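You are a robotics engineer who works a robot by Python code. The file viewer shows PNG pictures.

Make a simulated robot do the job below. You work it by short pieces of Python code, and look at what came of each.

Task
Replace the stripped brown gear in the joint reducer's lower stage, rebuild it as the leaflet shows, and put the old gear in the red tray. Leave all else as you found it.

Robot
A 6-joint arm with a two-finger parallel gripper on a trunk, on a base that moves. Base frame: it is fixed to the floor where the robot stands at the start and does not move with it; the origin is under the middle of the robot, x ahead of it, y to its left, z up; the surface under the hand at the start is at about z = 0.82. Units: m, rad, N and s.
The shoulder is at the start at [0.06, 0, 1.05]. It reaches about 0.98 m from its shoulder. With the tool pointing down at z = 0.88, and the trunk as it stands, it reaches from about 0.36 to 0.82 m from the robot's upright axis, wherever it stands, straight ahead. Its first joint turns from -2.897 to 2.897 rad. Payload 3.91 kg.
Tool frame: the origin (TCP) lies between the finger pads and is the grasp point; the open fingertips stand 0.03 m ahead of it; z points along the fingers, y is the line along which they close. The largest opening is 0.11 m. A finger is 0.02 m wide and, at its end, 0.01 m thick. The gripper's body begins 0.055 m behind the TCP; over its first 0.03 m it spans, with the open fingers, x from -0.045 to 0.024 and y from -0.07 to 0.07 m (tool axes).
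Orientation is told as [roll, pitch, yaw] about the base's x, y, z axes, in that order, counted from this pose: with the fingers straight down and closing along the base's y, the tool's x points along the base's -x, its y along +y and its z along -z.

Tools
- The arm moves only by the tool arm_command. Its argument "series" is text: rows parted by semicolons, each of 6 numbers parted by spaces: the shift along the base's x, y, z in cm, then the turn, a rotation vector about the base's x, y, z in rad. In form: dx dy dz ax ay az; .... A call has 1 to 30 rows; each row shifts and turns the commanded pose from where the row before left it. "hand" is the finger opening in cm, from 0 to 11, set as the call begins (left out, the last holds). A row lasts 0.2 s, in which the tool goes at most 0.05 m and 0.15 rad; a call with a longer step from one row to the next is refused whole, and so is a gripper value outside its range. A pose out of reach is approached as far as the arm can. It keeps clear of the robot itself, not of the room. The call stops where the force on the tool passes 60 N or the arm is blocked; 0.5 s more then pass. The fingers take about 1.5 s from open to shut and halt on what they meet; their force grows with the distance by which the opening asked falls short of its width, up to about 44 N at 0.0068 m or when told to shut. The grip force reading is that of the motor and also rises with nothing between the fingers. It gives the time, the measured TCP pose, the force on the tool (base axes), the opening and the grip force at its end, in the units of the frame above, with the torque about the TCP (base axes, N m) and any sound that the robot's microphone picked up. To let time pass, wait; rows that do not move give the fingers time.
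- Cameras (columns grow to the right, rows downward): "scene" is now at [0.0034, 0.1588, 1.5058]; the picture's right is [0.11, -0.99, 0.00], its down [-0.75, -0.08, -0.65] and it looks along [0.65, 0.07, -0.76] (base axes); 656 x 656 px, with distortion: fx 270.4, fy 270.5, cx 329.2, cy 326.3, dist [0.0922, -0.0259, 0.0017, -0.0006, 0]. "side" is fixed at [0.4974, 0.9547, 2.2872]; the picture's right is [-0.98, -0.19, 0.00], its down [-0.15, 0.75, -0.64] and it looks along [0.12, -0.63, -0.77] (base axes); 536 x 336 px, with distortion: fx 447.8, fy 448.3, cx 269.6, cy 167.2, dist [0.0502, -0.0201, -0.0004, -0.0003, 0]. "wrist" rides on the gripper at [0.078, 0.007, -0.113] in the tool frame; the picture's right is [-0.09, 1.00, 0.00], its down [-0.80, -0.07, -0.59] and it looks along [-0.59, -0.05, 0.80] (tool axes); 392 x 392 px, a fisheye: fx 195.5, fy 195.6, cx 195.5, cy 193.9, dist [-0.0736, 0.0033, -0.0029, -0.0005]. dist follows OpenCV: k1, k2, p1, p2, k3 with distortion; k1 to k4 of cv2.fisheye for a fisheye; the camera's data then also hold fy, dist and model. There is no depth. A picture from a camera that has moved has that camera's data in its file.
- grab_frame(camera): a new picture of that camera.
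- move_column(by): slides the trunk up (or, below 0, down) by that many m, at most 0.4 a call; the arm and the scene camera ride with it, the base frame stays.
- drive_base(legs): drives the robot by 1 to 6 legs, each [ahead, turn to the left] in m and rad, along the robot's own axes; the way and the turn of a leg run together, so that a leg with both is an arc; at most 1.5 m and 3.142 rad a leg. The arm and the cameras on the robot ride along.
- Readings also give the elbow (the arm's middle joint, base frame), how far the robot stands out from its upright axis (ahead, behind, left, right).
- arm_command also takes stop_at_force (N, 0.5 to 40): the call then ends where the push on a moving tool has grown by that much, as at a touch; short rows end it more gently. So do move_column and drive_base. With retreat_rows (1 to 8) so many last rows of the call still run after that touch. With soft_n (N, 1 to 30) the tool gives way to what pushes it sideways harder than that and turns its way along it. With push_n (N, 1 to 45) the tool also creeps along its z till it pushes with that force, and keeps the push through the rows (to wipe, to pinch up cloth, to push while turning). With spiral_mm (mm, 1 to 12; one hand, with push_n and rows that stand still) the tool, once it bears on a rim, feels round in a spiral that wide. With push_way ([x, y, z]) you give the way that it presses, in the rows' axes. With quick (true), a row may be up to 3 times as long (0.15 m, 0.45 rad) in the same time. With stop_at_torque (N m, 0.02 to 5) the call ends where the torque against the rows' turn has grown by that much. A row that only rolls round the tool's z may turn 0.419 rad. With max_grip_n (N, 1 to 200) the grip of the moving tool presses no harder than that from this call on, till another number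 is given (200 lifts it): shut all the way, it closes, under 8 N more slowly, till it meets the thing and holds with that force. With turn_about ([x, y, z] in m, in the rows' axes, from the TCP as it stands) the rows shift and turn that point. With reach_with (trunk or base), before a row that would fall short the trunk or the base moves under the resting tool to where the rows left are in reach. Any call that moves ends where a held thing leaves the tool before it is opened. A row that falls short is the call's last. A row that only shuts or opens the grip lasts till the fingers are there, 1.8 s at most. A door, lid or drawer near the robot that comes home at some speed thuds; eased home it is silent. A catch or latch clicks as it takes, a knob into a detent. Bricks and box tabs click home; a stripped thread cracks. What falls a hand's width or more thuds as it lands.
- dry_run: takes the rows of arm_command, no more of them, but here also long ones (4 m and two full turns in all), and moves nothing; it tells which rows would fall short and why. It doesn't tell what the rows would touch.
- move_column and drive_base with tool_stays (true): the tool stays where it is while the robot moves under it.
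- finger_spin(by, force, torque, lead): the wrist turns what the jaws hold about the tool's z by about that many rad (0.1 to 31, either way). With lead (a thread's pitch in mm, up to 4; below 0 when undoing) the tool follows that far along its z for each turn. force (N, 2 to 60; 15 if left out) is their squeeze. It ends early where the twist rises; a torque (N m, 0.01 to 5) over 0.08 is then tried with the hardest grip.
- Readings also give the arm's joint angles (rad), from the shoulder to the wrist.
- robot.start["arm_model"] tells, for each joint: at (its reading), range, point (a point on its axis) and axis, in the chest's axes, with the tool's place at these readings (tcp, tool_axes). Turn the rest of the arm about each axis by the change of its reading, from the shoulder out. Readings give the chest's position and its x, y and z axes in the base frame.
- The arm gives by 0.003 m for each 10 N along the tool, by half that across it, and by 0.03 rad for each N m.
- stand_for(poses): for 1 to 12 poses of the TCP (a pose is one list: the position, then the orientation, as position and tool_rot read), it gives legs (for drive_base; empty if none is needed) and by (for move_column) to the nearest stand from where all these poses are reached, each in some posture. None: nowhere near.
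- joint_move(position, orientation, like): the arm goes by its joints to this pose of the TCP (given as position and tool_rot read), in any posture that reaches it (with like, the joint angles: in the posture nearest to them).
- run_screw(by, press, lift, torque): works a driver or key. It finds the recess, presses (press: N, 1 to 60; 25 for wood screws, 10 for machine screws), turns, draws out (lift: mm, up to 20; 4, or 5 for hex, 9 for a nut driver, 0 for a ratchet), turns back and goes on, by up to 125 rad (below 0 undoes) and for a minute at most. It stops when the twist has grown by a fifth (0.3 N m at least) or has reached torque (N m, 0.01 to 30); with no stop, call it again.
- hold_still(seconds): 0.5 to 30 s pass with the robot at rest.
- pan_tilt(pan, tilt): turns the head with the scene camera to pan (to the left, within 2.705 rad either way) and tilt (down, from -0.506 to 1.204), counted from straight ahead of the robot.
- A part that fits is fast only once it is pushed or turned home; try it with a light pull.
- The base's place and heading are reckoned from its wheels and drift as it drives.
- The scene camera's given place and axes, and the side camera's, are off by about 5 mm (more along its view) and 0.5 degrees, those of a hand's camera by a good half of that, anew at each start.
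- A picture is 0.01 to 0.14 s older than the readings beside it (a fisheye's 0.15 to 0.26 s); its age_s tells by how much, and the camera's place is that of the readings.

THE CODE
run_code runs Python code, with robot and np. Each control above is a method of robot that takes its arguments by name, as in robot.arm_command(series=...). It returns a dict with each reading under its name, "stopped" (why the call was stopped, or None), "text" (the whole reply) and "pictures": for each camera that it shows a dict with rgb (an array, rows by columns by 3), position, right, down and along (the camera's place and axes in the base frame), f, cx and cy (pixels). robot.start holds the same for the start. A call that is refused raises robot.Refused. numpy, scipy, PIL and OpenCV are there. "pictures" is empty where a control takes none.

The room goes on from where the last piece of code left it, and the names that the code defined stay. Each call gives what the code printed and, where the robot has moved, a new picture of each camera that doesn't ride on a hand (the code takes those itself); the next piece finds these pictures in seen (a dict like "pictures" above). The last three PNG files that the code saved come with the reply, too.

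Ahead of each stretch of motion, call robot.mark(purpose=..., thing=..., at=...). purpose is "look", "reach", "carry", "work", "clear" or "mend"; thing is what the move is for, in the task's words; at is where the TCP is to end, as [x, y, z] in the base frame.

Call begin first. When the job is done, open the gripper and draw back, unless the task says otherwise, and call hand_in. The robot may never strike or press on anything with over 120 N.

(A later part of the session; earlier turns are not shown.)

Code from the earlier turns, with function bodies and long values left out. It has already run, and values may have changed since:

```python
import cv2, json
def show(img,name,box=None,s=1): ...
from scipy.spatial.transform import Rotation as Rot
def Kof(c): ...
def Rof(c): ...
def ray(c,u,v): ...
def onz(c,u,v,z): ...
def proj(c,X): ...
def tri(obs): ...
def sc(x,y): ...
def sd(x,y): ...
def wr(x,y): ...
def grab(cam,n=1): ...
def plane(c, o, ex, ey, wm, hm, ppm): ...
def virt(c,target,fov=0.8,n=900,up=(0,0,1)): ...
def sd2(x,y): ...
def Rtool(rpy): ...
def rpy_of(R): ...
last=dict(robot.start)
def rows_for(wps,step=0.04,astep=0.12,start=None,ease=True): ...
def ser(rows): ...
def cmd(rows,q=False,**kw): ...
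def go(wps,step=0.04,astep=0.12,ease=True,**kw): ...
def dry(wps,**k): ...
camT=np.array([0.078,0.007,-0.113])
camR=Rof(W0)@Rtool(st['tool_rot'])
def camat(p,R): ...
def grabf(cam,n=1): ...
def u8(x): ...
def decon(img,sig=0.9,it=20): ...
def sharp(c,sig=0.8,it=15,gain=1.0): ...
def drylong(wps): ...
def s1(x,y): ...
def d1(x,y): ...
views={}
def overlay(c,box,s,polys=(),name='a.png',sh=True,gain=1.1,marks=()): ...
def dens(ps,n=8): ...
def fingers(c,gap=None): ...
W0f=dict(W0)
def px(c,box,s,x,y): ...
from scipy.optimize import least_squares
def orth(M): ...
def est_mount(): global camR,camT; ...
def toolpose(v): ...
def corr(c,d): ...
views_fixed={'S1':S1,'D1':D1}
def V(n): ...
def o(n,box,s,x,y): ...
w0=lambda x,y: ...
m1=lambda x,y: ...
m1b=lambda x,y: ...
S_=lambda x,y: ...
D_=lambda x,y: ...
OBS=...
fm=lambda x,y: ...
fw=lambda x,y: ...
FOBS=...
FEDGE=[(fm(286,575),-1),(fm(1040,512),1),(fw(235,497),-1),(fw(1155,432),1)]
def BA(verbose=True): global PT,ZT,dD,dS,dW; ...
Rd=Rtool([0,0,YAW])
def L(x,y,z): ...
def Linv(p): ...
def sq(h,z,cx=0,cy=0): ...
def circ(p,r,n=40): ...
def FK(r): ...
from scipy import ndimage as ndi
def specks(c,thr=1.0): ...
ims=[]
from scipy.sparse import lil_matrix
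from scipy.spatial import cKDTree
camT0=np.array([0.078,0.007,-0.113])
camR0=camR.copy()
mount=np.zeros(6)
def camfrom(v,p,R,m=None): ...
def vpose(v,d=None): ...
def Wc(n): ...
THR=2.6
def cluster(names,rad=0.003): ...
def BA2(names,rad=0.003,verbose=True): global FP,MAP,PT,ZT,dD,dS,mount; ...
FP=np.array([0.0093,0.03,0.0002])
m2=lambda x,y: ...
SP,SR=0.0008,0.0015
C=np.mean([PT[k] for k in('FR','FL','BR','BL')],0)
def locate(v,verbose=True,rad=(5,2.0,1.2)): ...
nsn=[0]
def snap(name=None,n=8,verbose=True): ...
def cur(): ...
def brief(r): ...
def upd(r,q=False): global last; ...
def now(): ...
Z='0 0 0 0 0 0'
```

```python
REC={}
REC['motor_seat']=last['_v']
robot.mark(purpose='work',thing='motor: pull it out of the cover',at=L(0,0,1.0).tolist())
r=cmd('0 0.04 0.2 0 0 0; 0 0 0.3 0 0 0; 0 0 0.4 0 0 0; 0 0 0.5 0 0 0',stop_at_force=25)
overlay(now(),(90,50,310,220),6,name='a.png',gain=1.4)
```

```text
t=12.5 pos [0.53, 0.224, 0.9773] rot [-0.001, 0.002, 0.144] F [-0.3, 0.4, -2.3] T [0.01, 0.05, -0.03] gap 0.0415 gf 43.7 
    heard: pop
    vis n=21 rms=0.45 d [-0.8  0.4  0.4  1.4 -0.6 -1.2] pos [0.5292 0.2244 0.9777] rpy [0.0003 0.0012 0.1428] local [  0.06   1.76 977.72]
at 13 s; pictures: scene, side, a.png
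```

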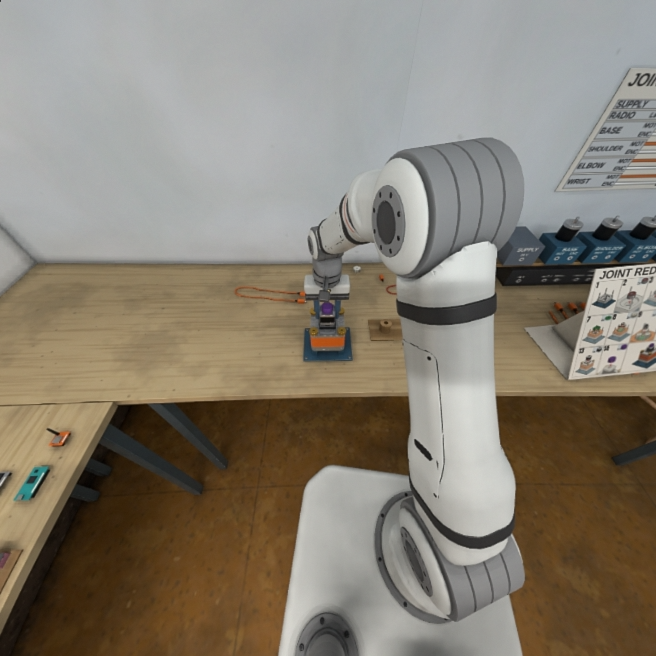

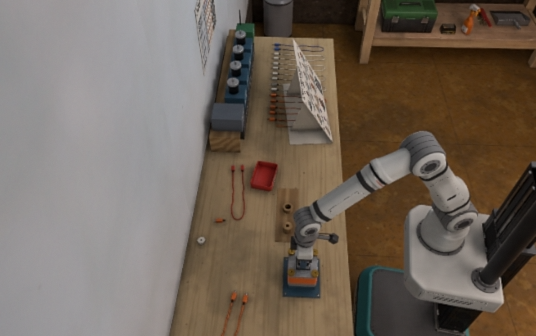

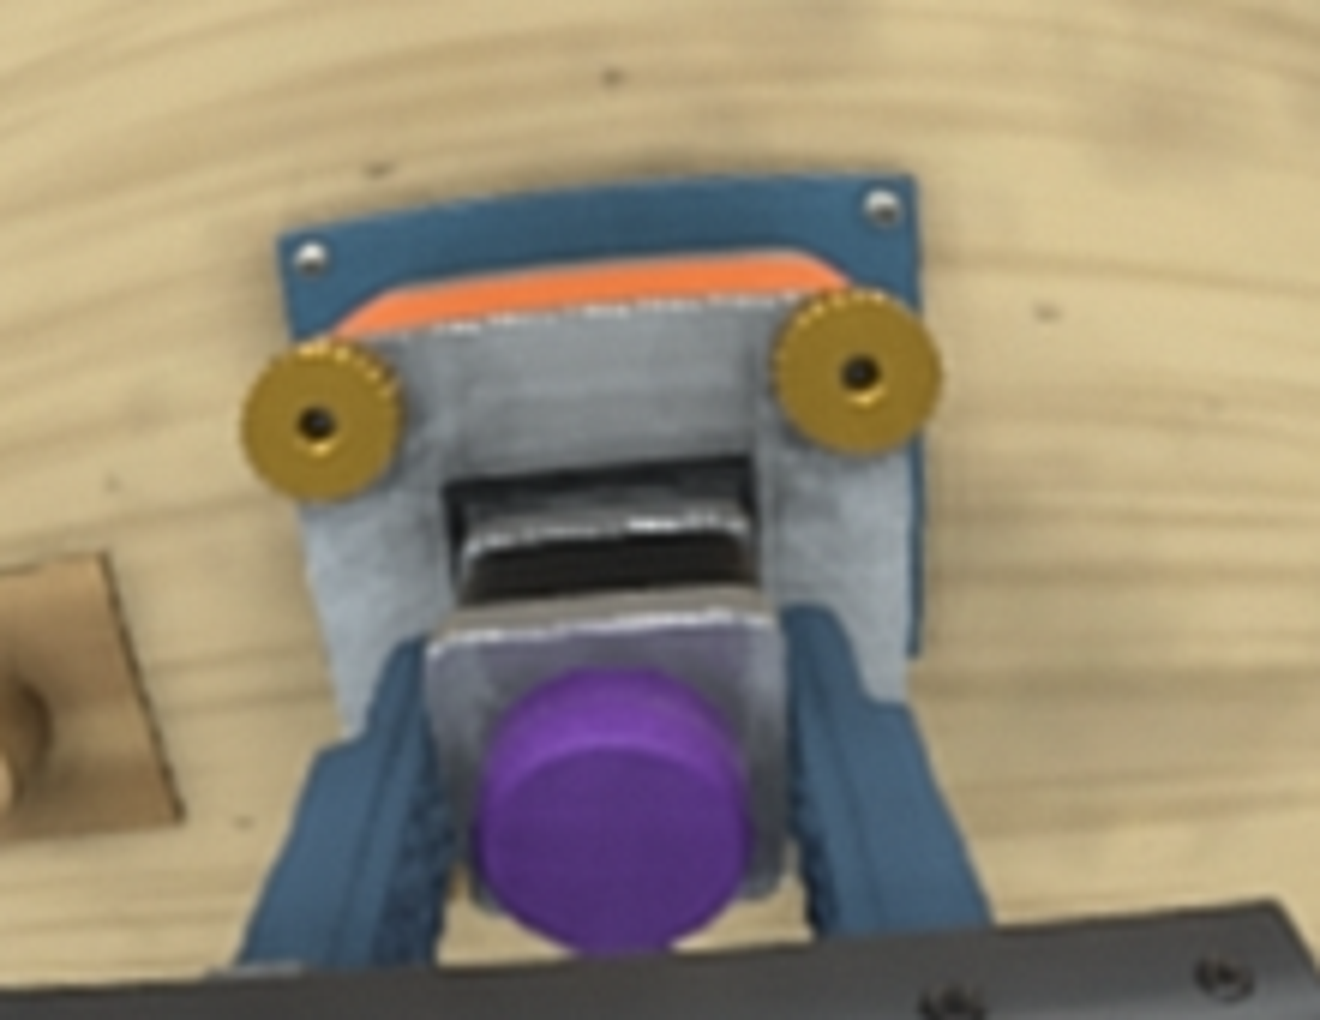

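```python
p,R=cur(); p1=PT['post1']; print(p1)
robot.mark(purpose='carry',thing='motor to its wooden rest',at=[p1[0],p1[1],0.897])
r=go([(p+[0,0,0.035],R),(p+[0.008,-0.02,0.06],R),((p1[0]-0.012,p1[1]+0.03,1.02),R),((p1[0],p1[1],0.955),R)],step=0.035)
c=now()
overlay(c,(60,50,392,220),4,[(circ(p1,0.004),'red'),(circ(p1,0.015),'red')],name='a.png',gain=1.4)
S2=grabf('scene',10); D2=grabf('side',10)
show(sharp(S2,0.7,12,1.3)['rgb'],'b.png',(290,255,420,370),9)
show(sharp(D2,0.7,12,1.5)['rgb'],'c.png',(240,170,340,310),8)
```

```text
[0.6089 0.0435 0.8543]
t=15.0 pos [0.6084, 0.0435, 0.9525] rot [-0.001, 0.002, 0.144] F [0.6, 0.0, -3.0] T [-0.01, 0.0, -0.02] gap 0.0415 gf 43.7 
    vis n=13 rms=0.68 d [-0.1  0.2  0.7  1.3 -0.7 -1.4] pos [0.6083 0.0437 0.9532] rpy [0.0002 0.0012 0.1426] local [  53.76 -187.99  953.2 ]
at 15 s; pictures: scene, side, a.png, b.png, c.png
```

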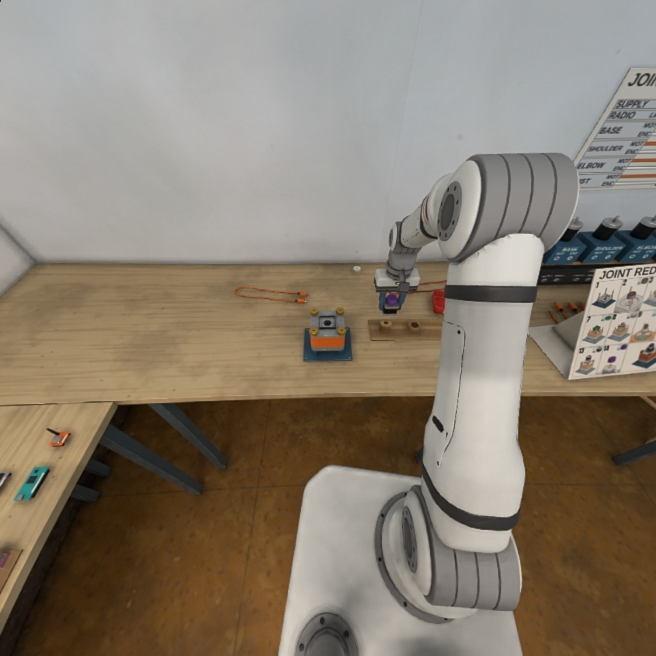

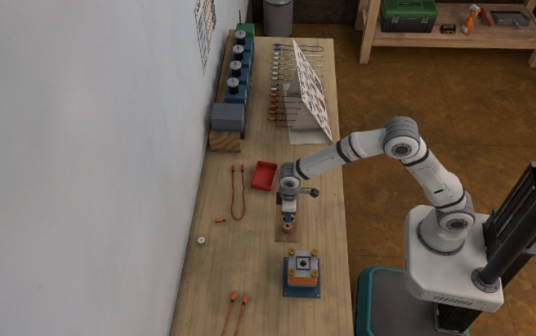

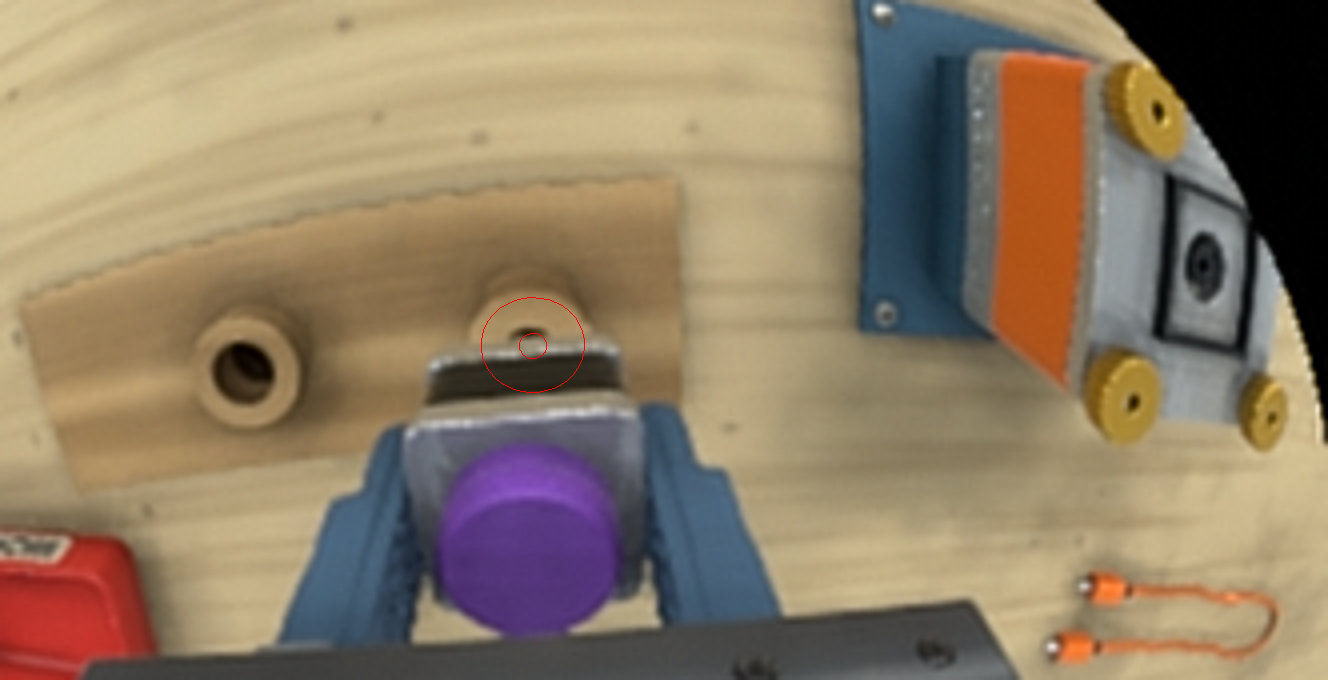

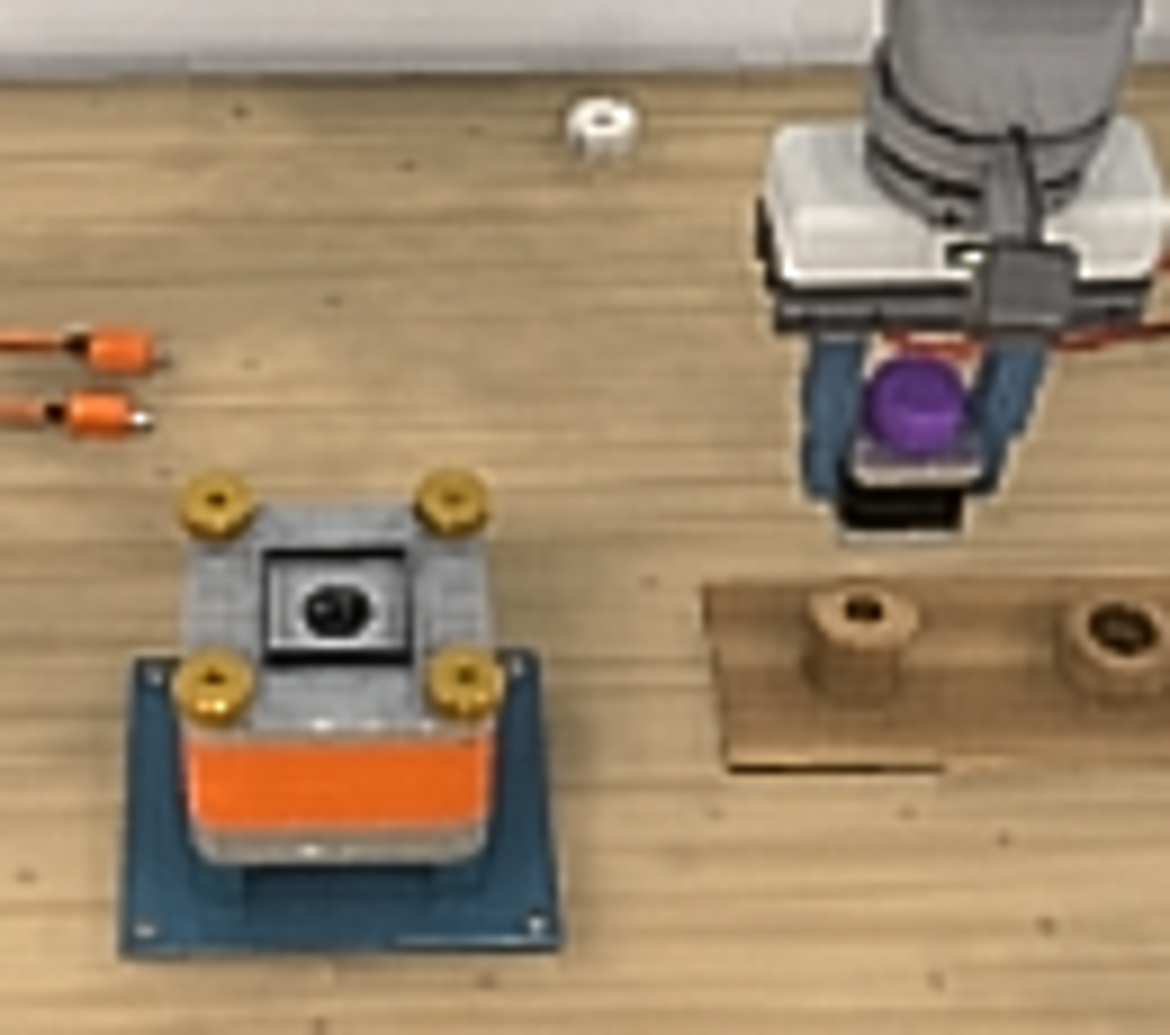

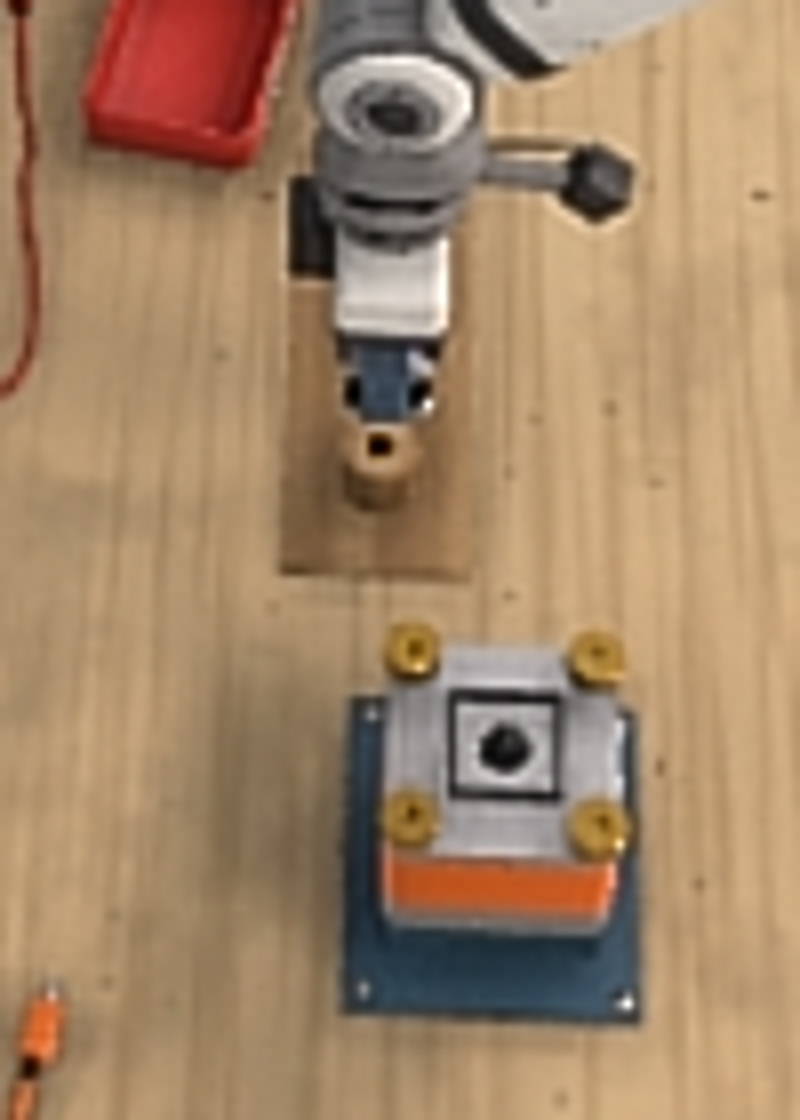

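```python
vpost=last['_v']
p,R=cur()
r=go([((p1[0]-0.0003,p1[1]-0.0002,0.928),R)],step=0.015)
r=cmd('0 0 -0.5 0 0 0;'*7+'0 0 -0.2 0 0 0',stop_at_force=4)
```

```text
t=16.0 pos [0.6098, 0.042, 0.9277] rot [-0.001, 0.002, 0.144] F [0.2, -0.7, -2.5] T [0.02, 0.0, -0.01] gap 0.0415 gf 44.0 
    vis n=10 rms=0.69 d [ 0.2 -0.1  0.1 -1.2 -0.7 -1.2] pos [0.61   0.0419 0.9278] rpy [-0.0023  0.0014  0.1428] local [  55.19 -190.05  927.78]
t=18.2 pos [0.6098, 0.0431, 0.8984] rot [-0.001, 0.002, 0.144] F [0.0, 0.6, -1.5] T [-0.01, -0.03, 0.0] gap 0.0415 gf 44.2 STOP:stopped in row 8: the force on the tool changed by as much as was asked; the commanded pose now lies on the row's line, as far along as the tool got
    stopped in row 8: the force on the tool changed by as much as was asked; the commanded pose now lies on the row's line, as far along as the tool got
    vis n=6 rms=0.61 d [ 0.2 -0.1  0.3 -0.2 -0.8 -1.2] pos [0.61   0.043  0.8987] rpy [-0.0013  0.0012  0.1428] local [  55.39 -188.94  898.71]
at 18 s; pictures: scene, side
```

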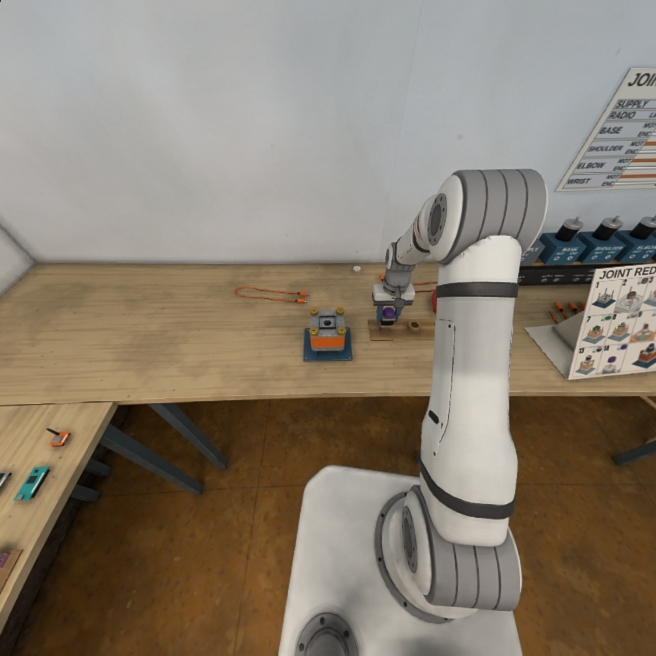

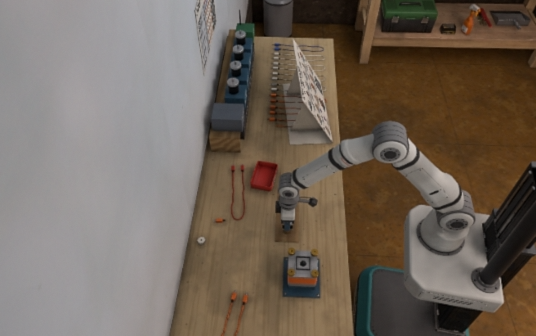

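```python
REC['motor_rest']=last['_v']; print(vpost,REC)
polys=[(sq(0.05,0.920),'red'),(sq(0.05,0.912),'red'),(sq(0.05,0.868),'red'),(sq(0.0245,0.925),'yellow'),(sq(0.0215,0.925),'yellow')]+[(circ(L(a*0.039,b*0.039,0.931),0.0125),'cyan') for a in(1,-1) for b in (1,-1)]
overlay(Wc(vpost),(290,50,392,170),10,polys,'a.png',gain=1.5)
overlay(corr(S2,dS),(298,298,358,368),15,polys,'b.png',gain=1.3)
overlay(corr(D2,dD),(278,240,328,300),16,polys,'c.png',gain=1.5)
```

```text
v3 {'motor_seat': 'v1', 'motor_rest': 'v5'}
at 18 s; pictures: a.png, b.png, c.png
```

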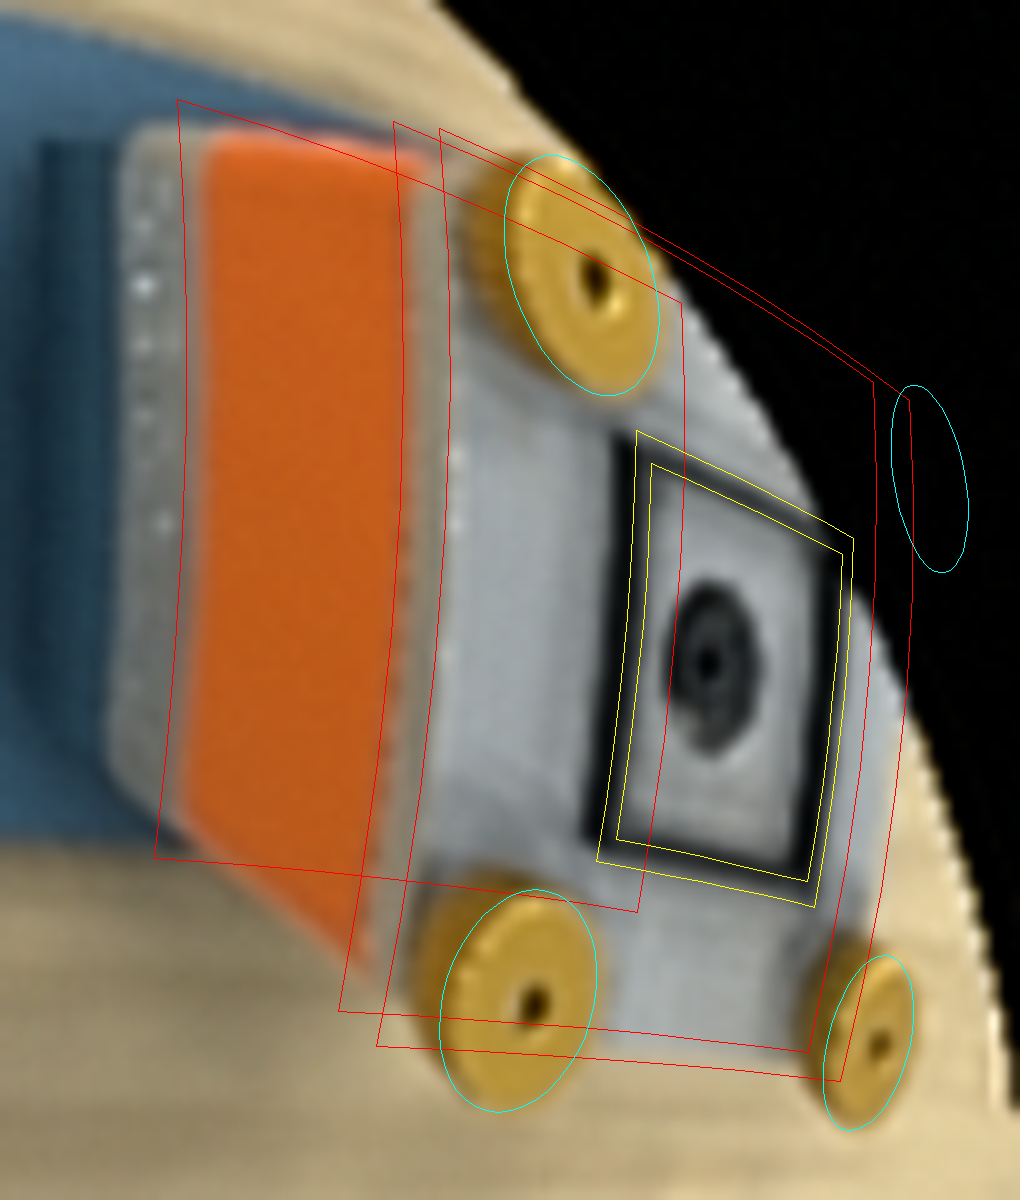

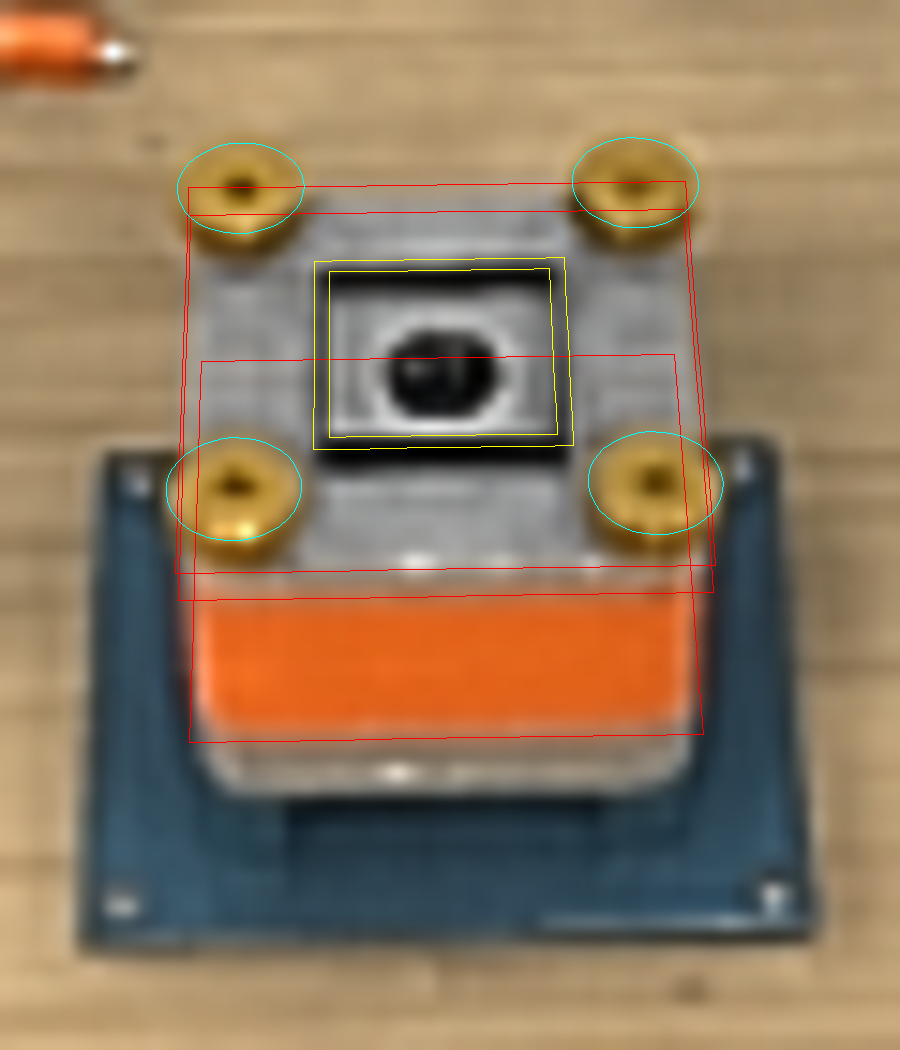

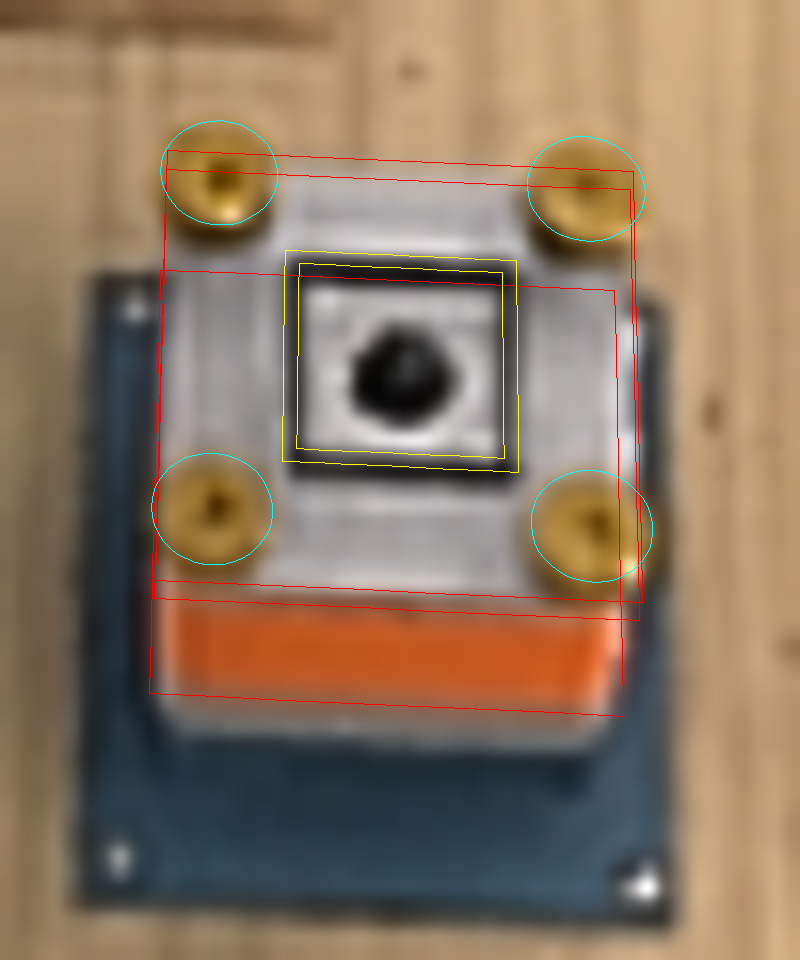

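```python
p,R=cur()
robot.mark(purpose='clear',thing='motor',at=(p+[0,0,0.07]).tolist())
r=cmd(Z,hand=5.4,q=True)
NUT={'FR':(-.039,-.039),'BR':(.039,-.039),'BL':(.039,.039),'FL':(-.039,.039)}
robot.mark(purpose='reach',thing='front right thumb nut',at=L(-.039,-.039,0.956).tolist())
p,R=cur()
r=go([(p+[0,0,0.05],R),(p+[-0.02,0.025,0.09],R),(L(-.033,-.06,0.995),Rd),(L(-.039,-.039,0.978),Rd)])
c=now()
overlay(c,(120,60,340,215),6,polys,'a.png',gain=1.4)
```

```text
t=20.8 pos [0.4952, 0.1792, 0.9776] rot [0.005, -0.005, 0.132] F [1.3, 0.7, 0.0] T [0.02, 0.02, -0.02] gap 0.0539 gf 0.1 
    vis n=22 rms=0.60 d [-0.1 -0.6  0.6 -0.6  0.4  2.3] pos [0.4951 0.1786 0.9782] rpy [ 0.0044 -0.0046  0.1343] local [-39.93 -38.91 978.22]
at 21 s; pictures: scene, side, a.png
```

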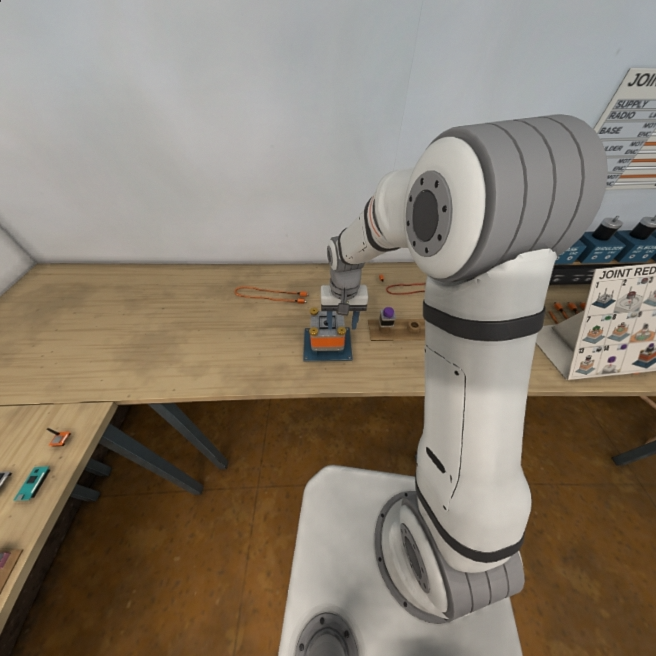

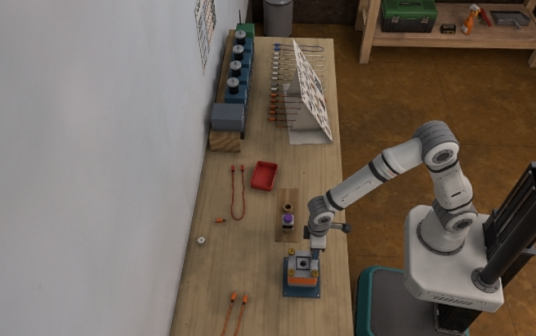

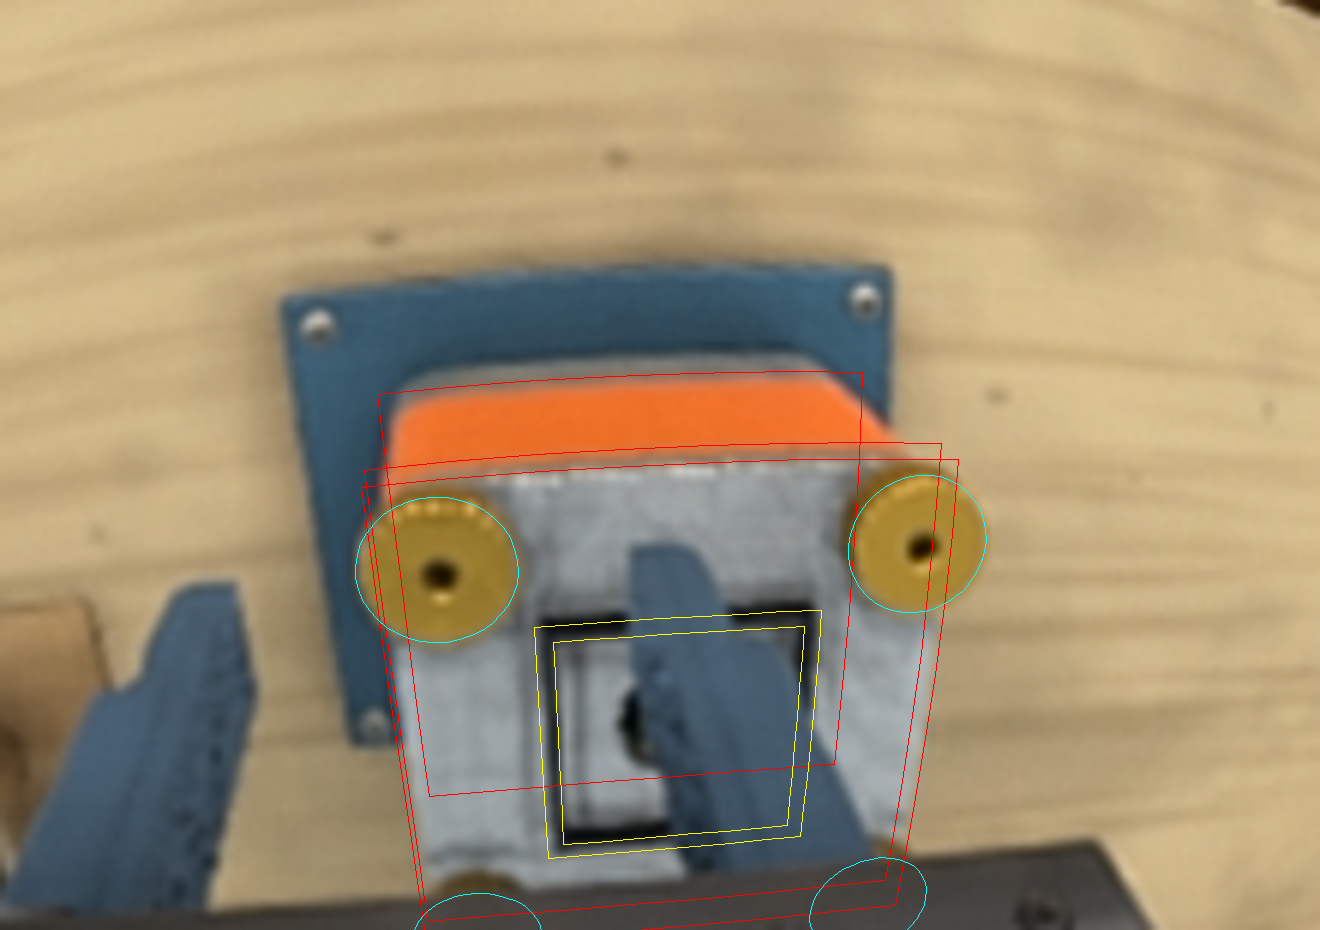

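```python
r=go([(L(-.0386,-.0388,0.958),Rd)],step=0.012,hand=3.6)
r=cmd('0 0 -0.2 0 0 0;'*6,stop_at_force=2)
c=now()
overlay(c,(120,60,340,215),6,polys+fingers(c),'a.png',gain=1.4)
```

```text
t=21.6 pos [0.4975, 0.1796, 0.9582] rot [-0.002, 0.007, 0.135] F [-0.2, -0.2, -0.1] T [0.01, 0.02, 0.02] gap 0.0359 gf 0.0 
    vis n=21 rms=0.73 d [ 0.2 -0.4  2.6  0.4 -0.5 -0.7] pos [0.4977 0.1792 0.9608] rpy [-0.0017  0.0065  0.1343] local [-37.28 -38.72 960.82]
t=23.1 pos [0.4983, 0.1791, 0.9524] rot [0.001, 0.005, 0.135] F [1.0, 0.1, 1.1] T [0.06, 0.0, -0.03] gap 0.0359 gf 0.1 STOP:stopped in row 5: the force on the tool changed by as much as was asked; the commanded pose now lies on the row's line, as far along as the tool got
    stopped in row 5: the force on the tool changed by as much as was asked; the commanded pose now lies on the row's line, as far along as the tool got
    vis n=22 rms=0.56 d [-0.2  0.1  0.1 -0.8 -0.7 -0.2] pos [0.4981 0.1792 0.9525] rpy [0.0001 0.0045 0.1348] local [-36.91 -38.76 952.47]
at 23 s; pictures: scene, side, a.png
```

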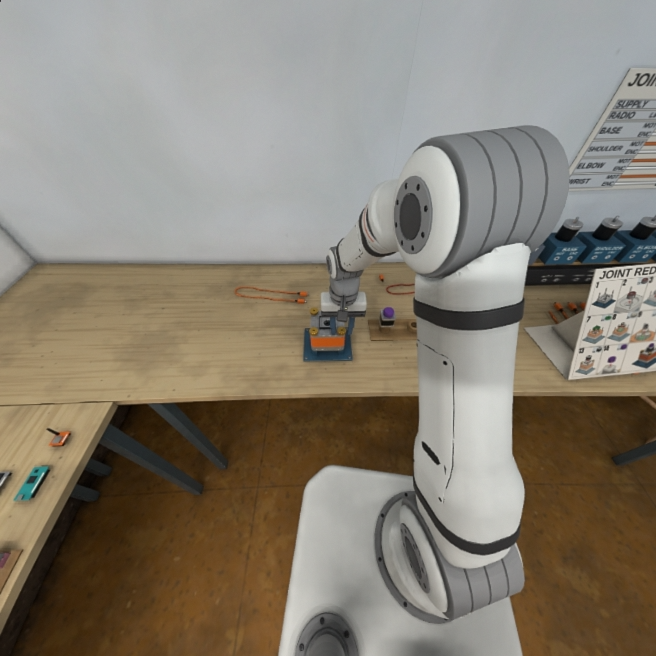

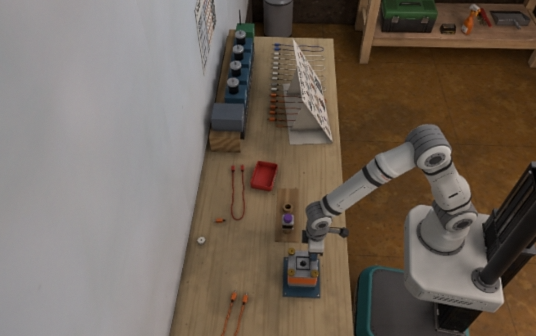

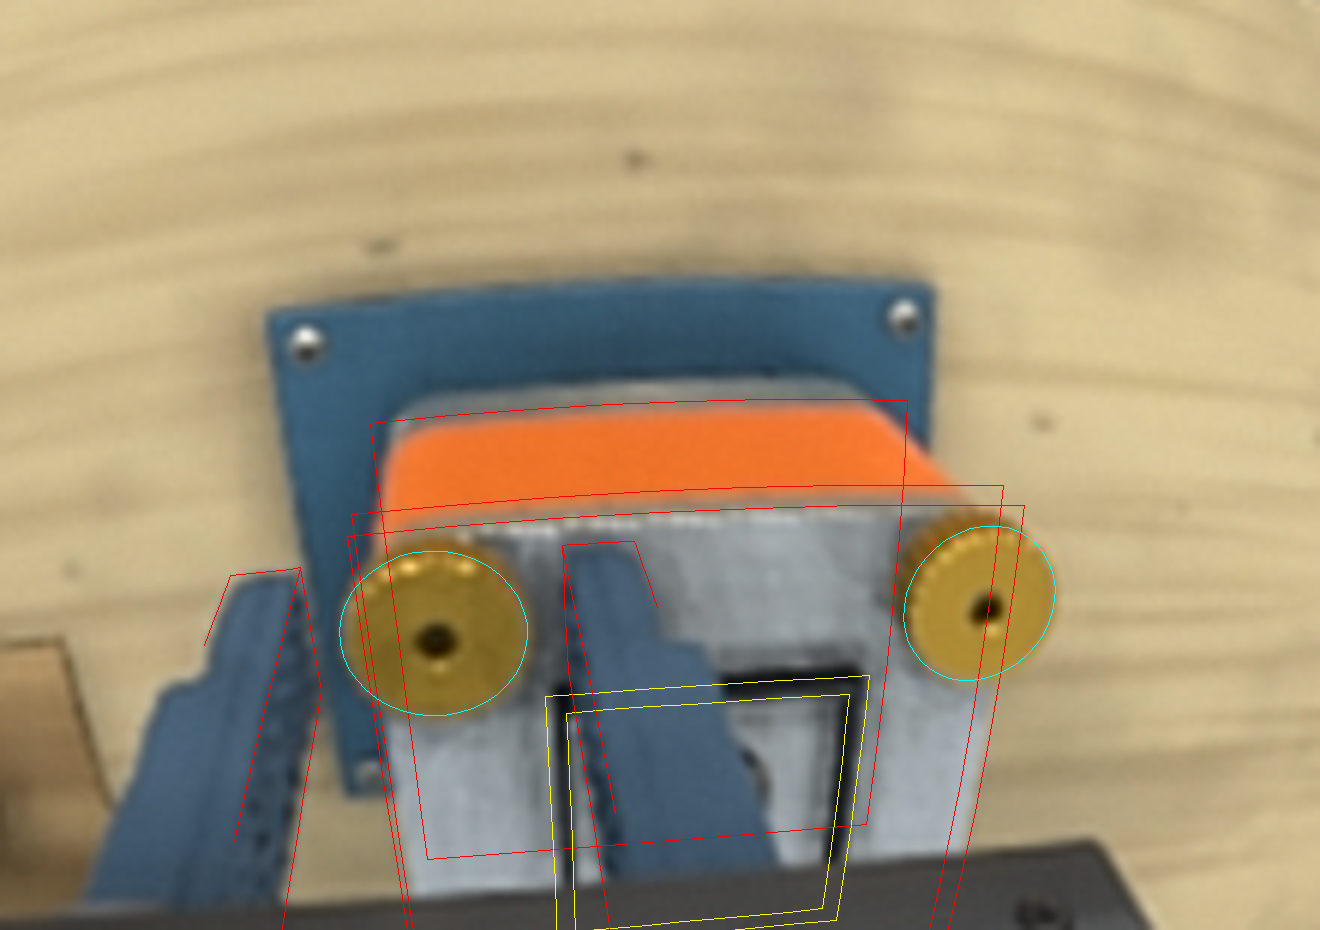

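```python
vv=lambda n,box,s:(lambda x,y:o(n,box,s,x,y))
f=vv('v3',(290,50),10); OBS['FR'].append(f(594,280)); OBS['BR'].append(f(534,1005)); OBS['BL'].append(f(878,1045))
print(last['_v'])
f=vv(last['_v'],(120,60),6); OBS['FR'].append(f(436,640)); OBS['FL'].append(f(987,610))
ALL=['W0','m1','m2','v1','v2','v3','v4','v5','v7','v9']
BA2(ALL,0.002)
for k in PT: 
    if k[:2]!='t_': print(k,PT[k],Linv(PT[k])*1000)
for n in views:
    v=views[n]
    if 'r' in v:
        if n not in ALL: locate(v,False)
        p,R=vpose(v); pf,Rf=FK(v['r']); pc,Rc=toolpose(v)
        print(n,'read-vis',np.round((v['tcp']-p)*1000,1),'FK-vis',np.round((pf-p)*1000,1),'cam-vis',np.round((pc-p)*1000,1),'| rot',np.round((rpy_of(v['R'])-rpy_of(R))*1000,1),np.round((rpy_of(Rf)-rpy_of(R))*1000,1))
```

```text
v9
mount [-1.9332  1.704  -2.6397 -6.4786  4.3366  4.6489] +- [0.4086 0.2327 0.835  1.57   1.2741 1.3458] ZT 0.8173952932902341 0.0010310438471799706 FP [0.0092 0.03   0.0002] nspecks 54 rms 0.56236816861564 out 1 713
W0 28 [ 0.06 -0.07  0.8   0.59 -0.16  0.13]
m1 53 [-1.13  0.21 -0.26 -1.71  1.16  1.6 ]
m2 27 [ 0.71 -0.06 -1.1   0.02 -0.34 -0.65]
v1 25 [ 0.81  0.38 -0.46  1.03  0.2  -0.78]
v2 26 [-0.78  0.31  0.07  0.84  0.06 -0.91]
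v3 24 [-0.17  0.36  0.28  0.32 -0.27 -0.33]
v4 21 [ 0.18 -0.28  0.06 -0.24 -0.62 -0.23]
v5 17 [ 0.2  -0.23  0.16  0.24 -0.44 -0.61]
v7 26 [ 0.01 -0.59  0.43 -1.02  0.8   2.61]
v9 23 [-0.23 -0.07 -0.09 -0.59 -0.38  0.26]
post1 [0.6087 0.0434 0.8543] [  54.165  -188.3622  854.252 ]
post2 [ 0.6225 -0.0511  0.841 ] [  54.9305 -283.8397  840.9843]
FR [0.4961 0.1788 0.9315] [-38.864  -38.8587 931.5364]
FL [0.485  0.2556 0.9329] [-39.4194  38.7732 932.9153]
BR [0.5725 0.1897 0.9318] [ 38.2637 -38.5355 931.7679]
BL [0.5618 0.2664 0.9316] [ 38.1843  38.9508 931.6352]
spare [0.9163 0.149  0.831 ] [ 373.2987 -125.7758  831.0429]
knob [0.529  0.2231 0.9723] [ -0.2558   0.4877 972.2821]
v1 read-vis [-0.8 -0.4  0.5] FK-vis [0.6 0.8 0.1] cam-vis [-0.3  1.6 -1.6] | rot [-1.1 -0.   0.8] [-0.1 -2.9 -2.4]
v2 read-vis [ 0.8 -0.3 -0.1] FK-vis [ 0.7  0.3 -0.4] cam-vis [ 1.1 -1.4 -0.3] | rot [-0.8  0.1  0.9] [ 0.1 -1.5 -0.3]
v3 read-vis [ 0.2 -0.4 -0.3] FK-vis [ 0.5  0.6 -0.1] cam-vis [-0.  -1.4 -0.3] | rot [-0.3  0.3  0.3] [ 0.8 -1.4 -0.9]
v4 read-vis [-0.2  0.3 -0.1] FK-vis [-0.   1.2 -0.5] cam-vis [ 0.6 -1.2  0.6] | rot [0.3 0.6 0.2] [ 1.4  1.  -1. ]
v5 read-vis [-0.2  0.2 -0.2] FK-vis [ 0.6  1.2 -0.7] cam-vis [-0.3  0.5 -0.5] | rot [-0.2  0.5  0.6] [ 1.  -0.1 -1.6]
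v6 read-vis [-0.1  0.2 -0.1] FK-vis [ 0.8  1.2 -0.9] cam-vis [-0.1  0.4 -0.4] | rot [0.  0.4 0.6] [ 1.2 -0.3 -1.6]
v7 read-vis [-0.   0.6 -0.4] FK-vis [-0.8  1.1 -0.2] cam-vis [-0.6  0.8  0.3] | rot [ 0.9 -0.9 -2.6] [ 2.1  0.5 -0.7]
v8 read-vis [-0.2  0.5 -2.4] FK-vis [-0.3  0.6 -3.3] cam-vis [ 0.4  1.5 -2.2] | rot [-0.6  0.2  0.1] [-0.6  1.1 -1.1]
v9 read-vis [0.2 0.1 0.1] FK-vis [-0.3  0.9 -0.6] cam-vis [ 0.6  0.7 -1.2] | rot [ 0.6  0.3 -0.3] [-1.6  0.3 -1.5]
at 23 s; pictures: none, as the robot has not moved
```

```python
C=np.mean([PT[k] for k in('FR','FL','BR','BL')],0); print(C)
ZC=0.9222
polys=[(sq(0.049,ZC),'red'),(sq(0.049,ZC-0.008),'red'),(sq(0.049,ZC-0.048),'red'),(sq(0.024,ZC),'lime'),(sq(0.0215,ZC),'lime'),(sq(0.024,ZC+0.004),'yellow'),(sq(0.0215,ZC+0.004),'yellow')]+[(circ(L(a*0.0389,b*0.0389,z),0.012),'cyan') for a in(1,-1) for b in (1,-1) for z in (ZC,ZC+0.010)]
overlay(Wc('v3'),(295,55,392,170),12,polys,'a.png',gain=1.5)
overlay(Wc('v4'),(295,45,392,170),11,polys,'b.png',gain=1.5)
overlay(Wc('v9'),(165,120,305,215),10,polys,'c.png',gain=1.5)
```

```text
[0.5289 0.2226 0.932 ]
at 23 s; pictures: a.png, b.png, c.png
```

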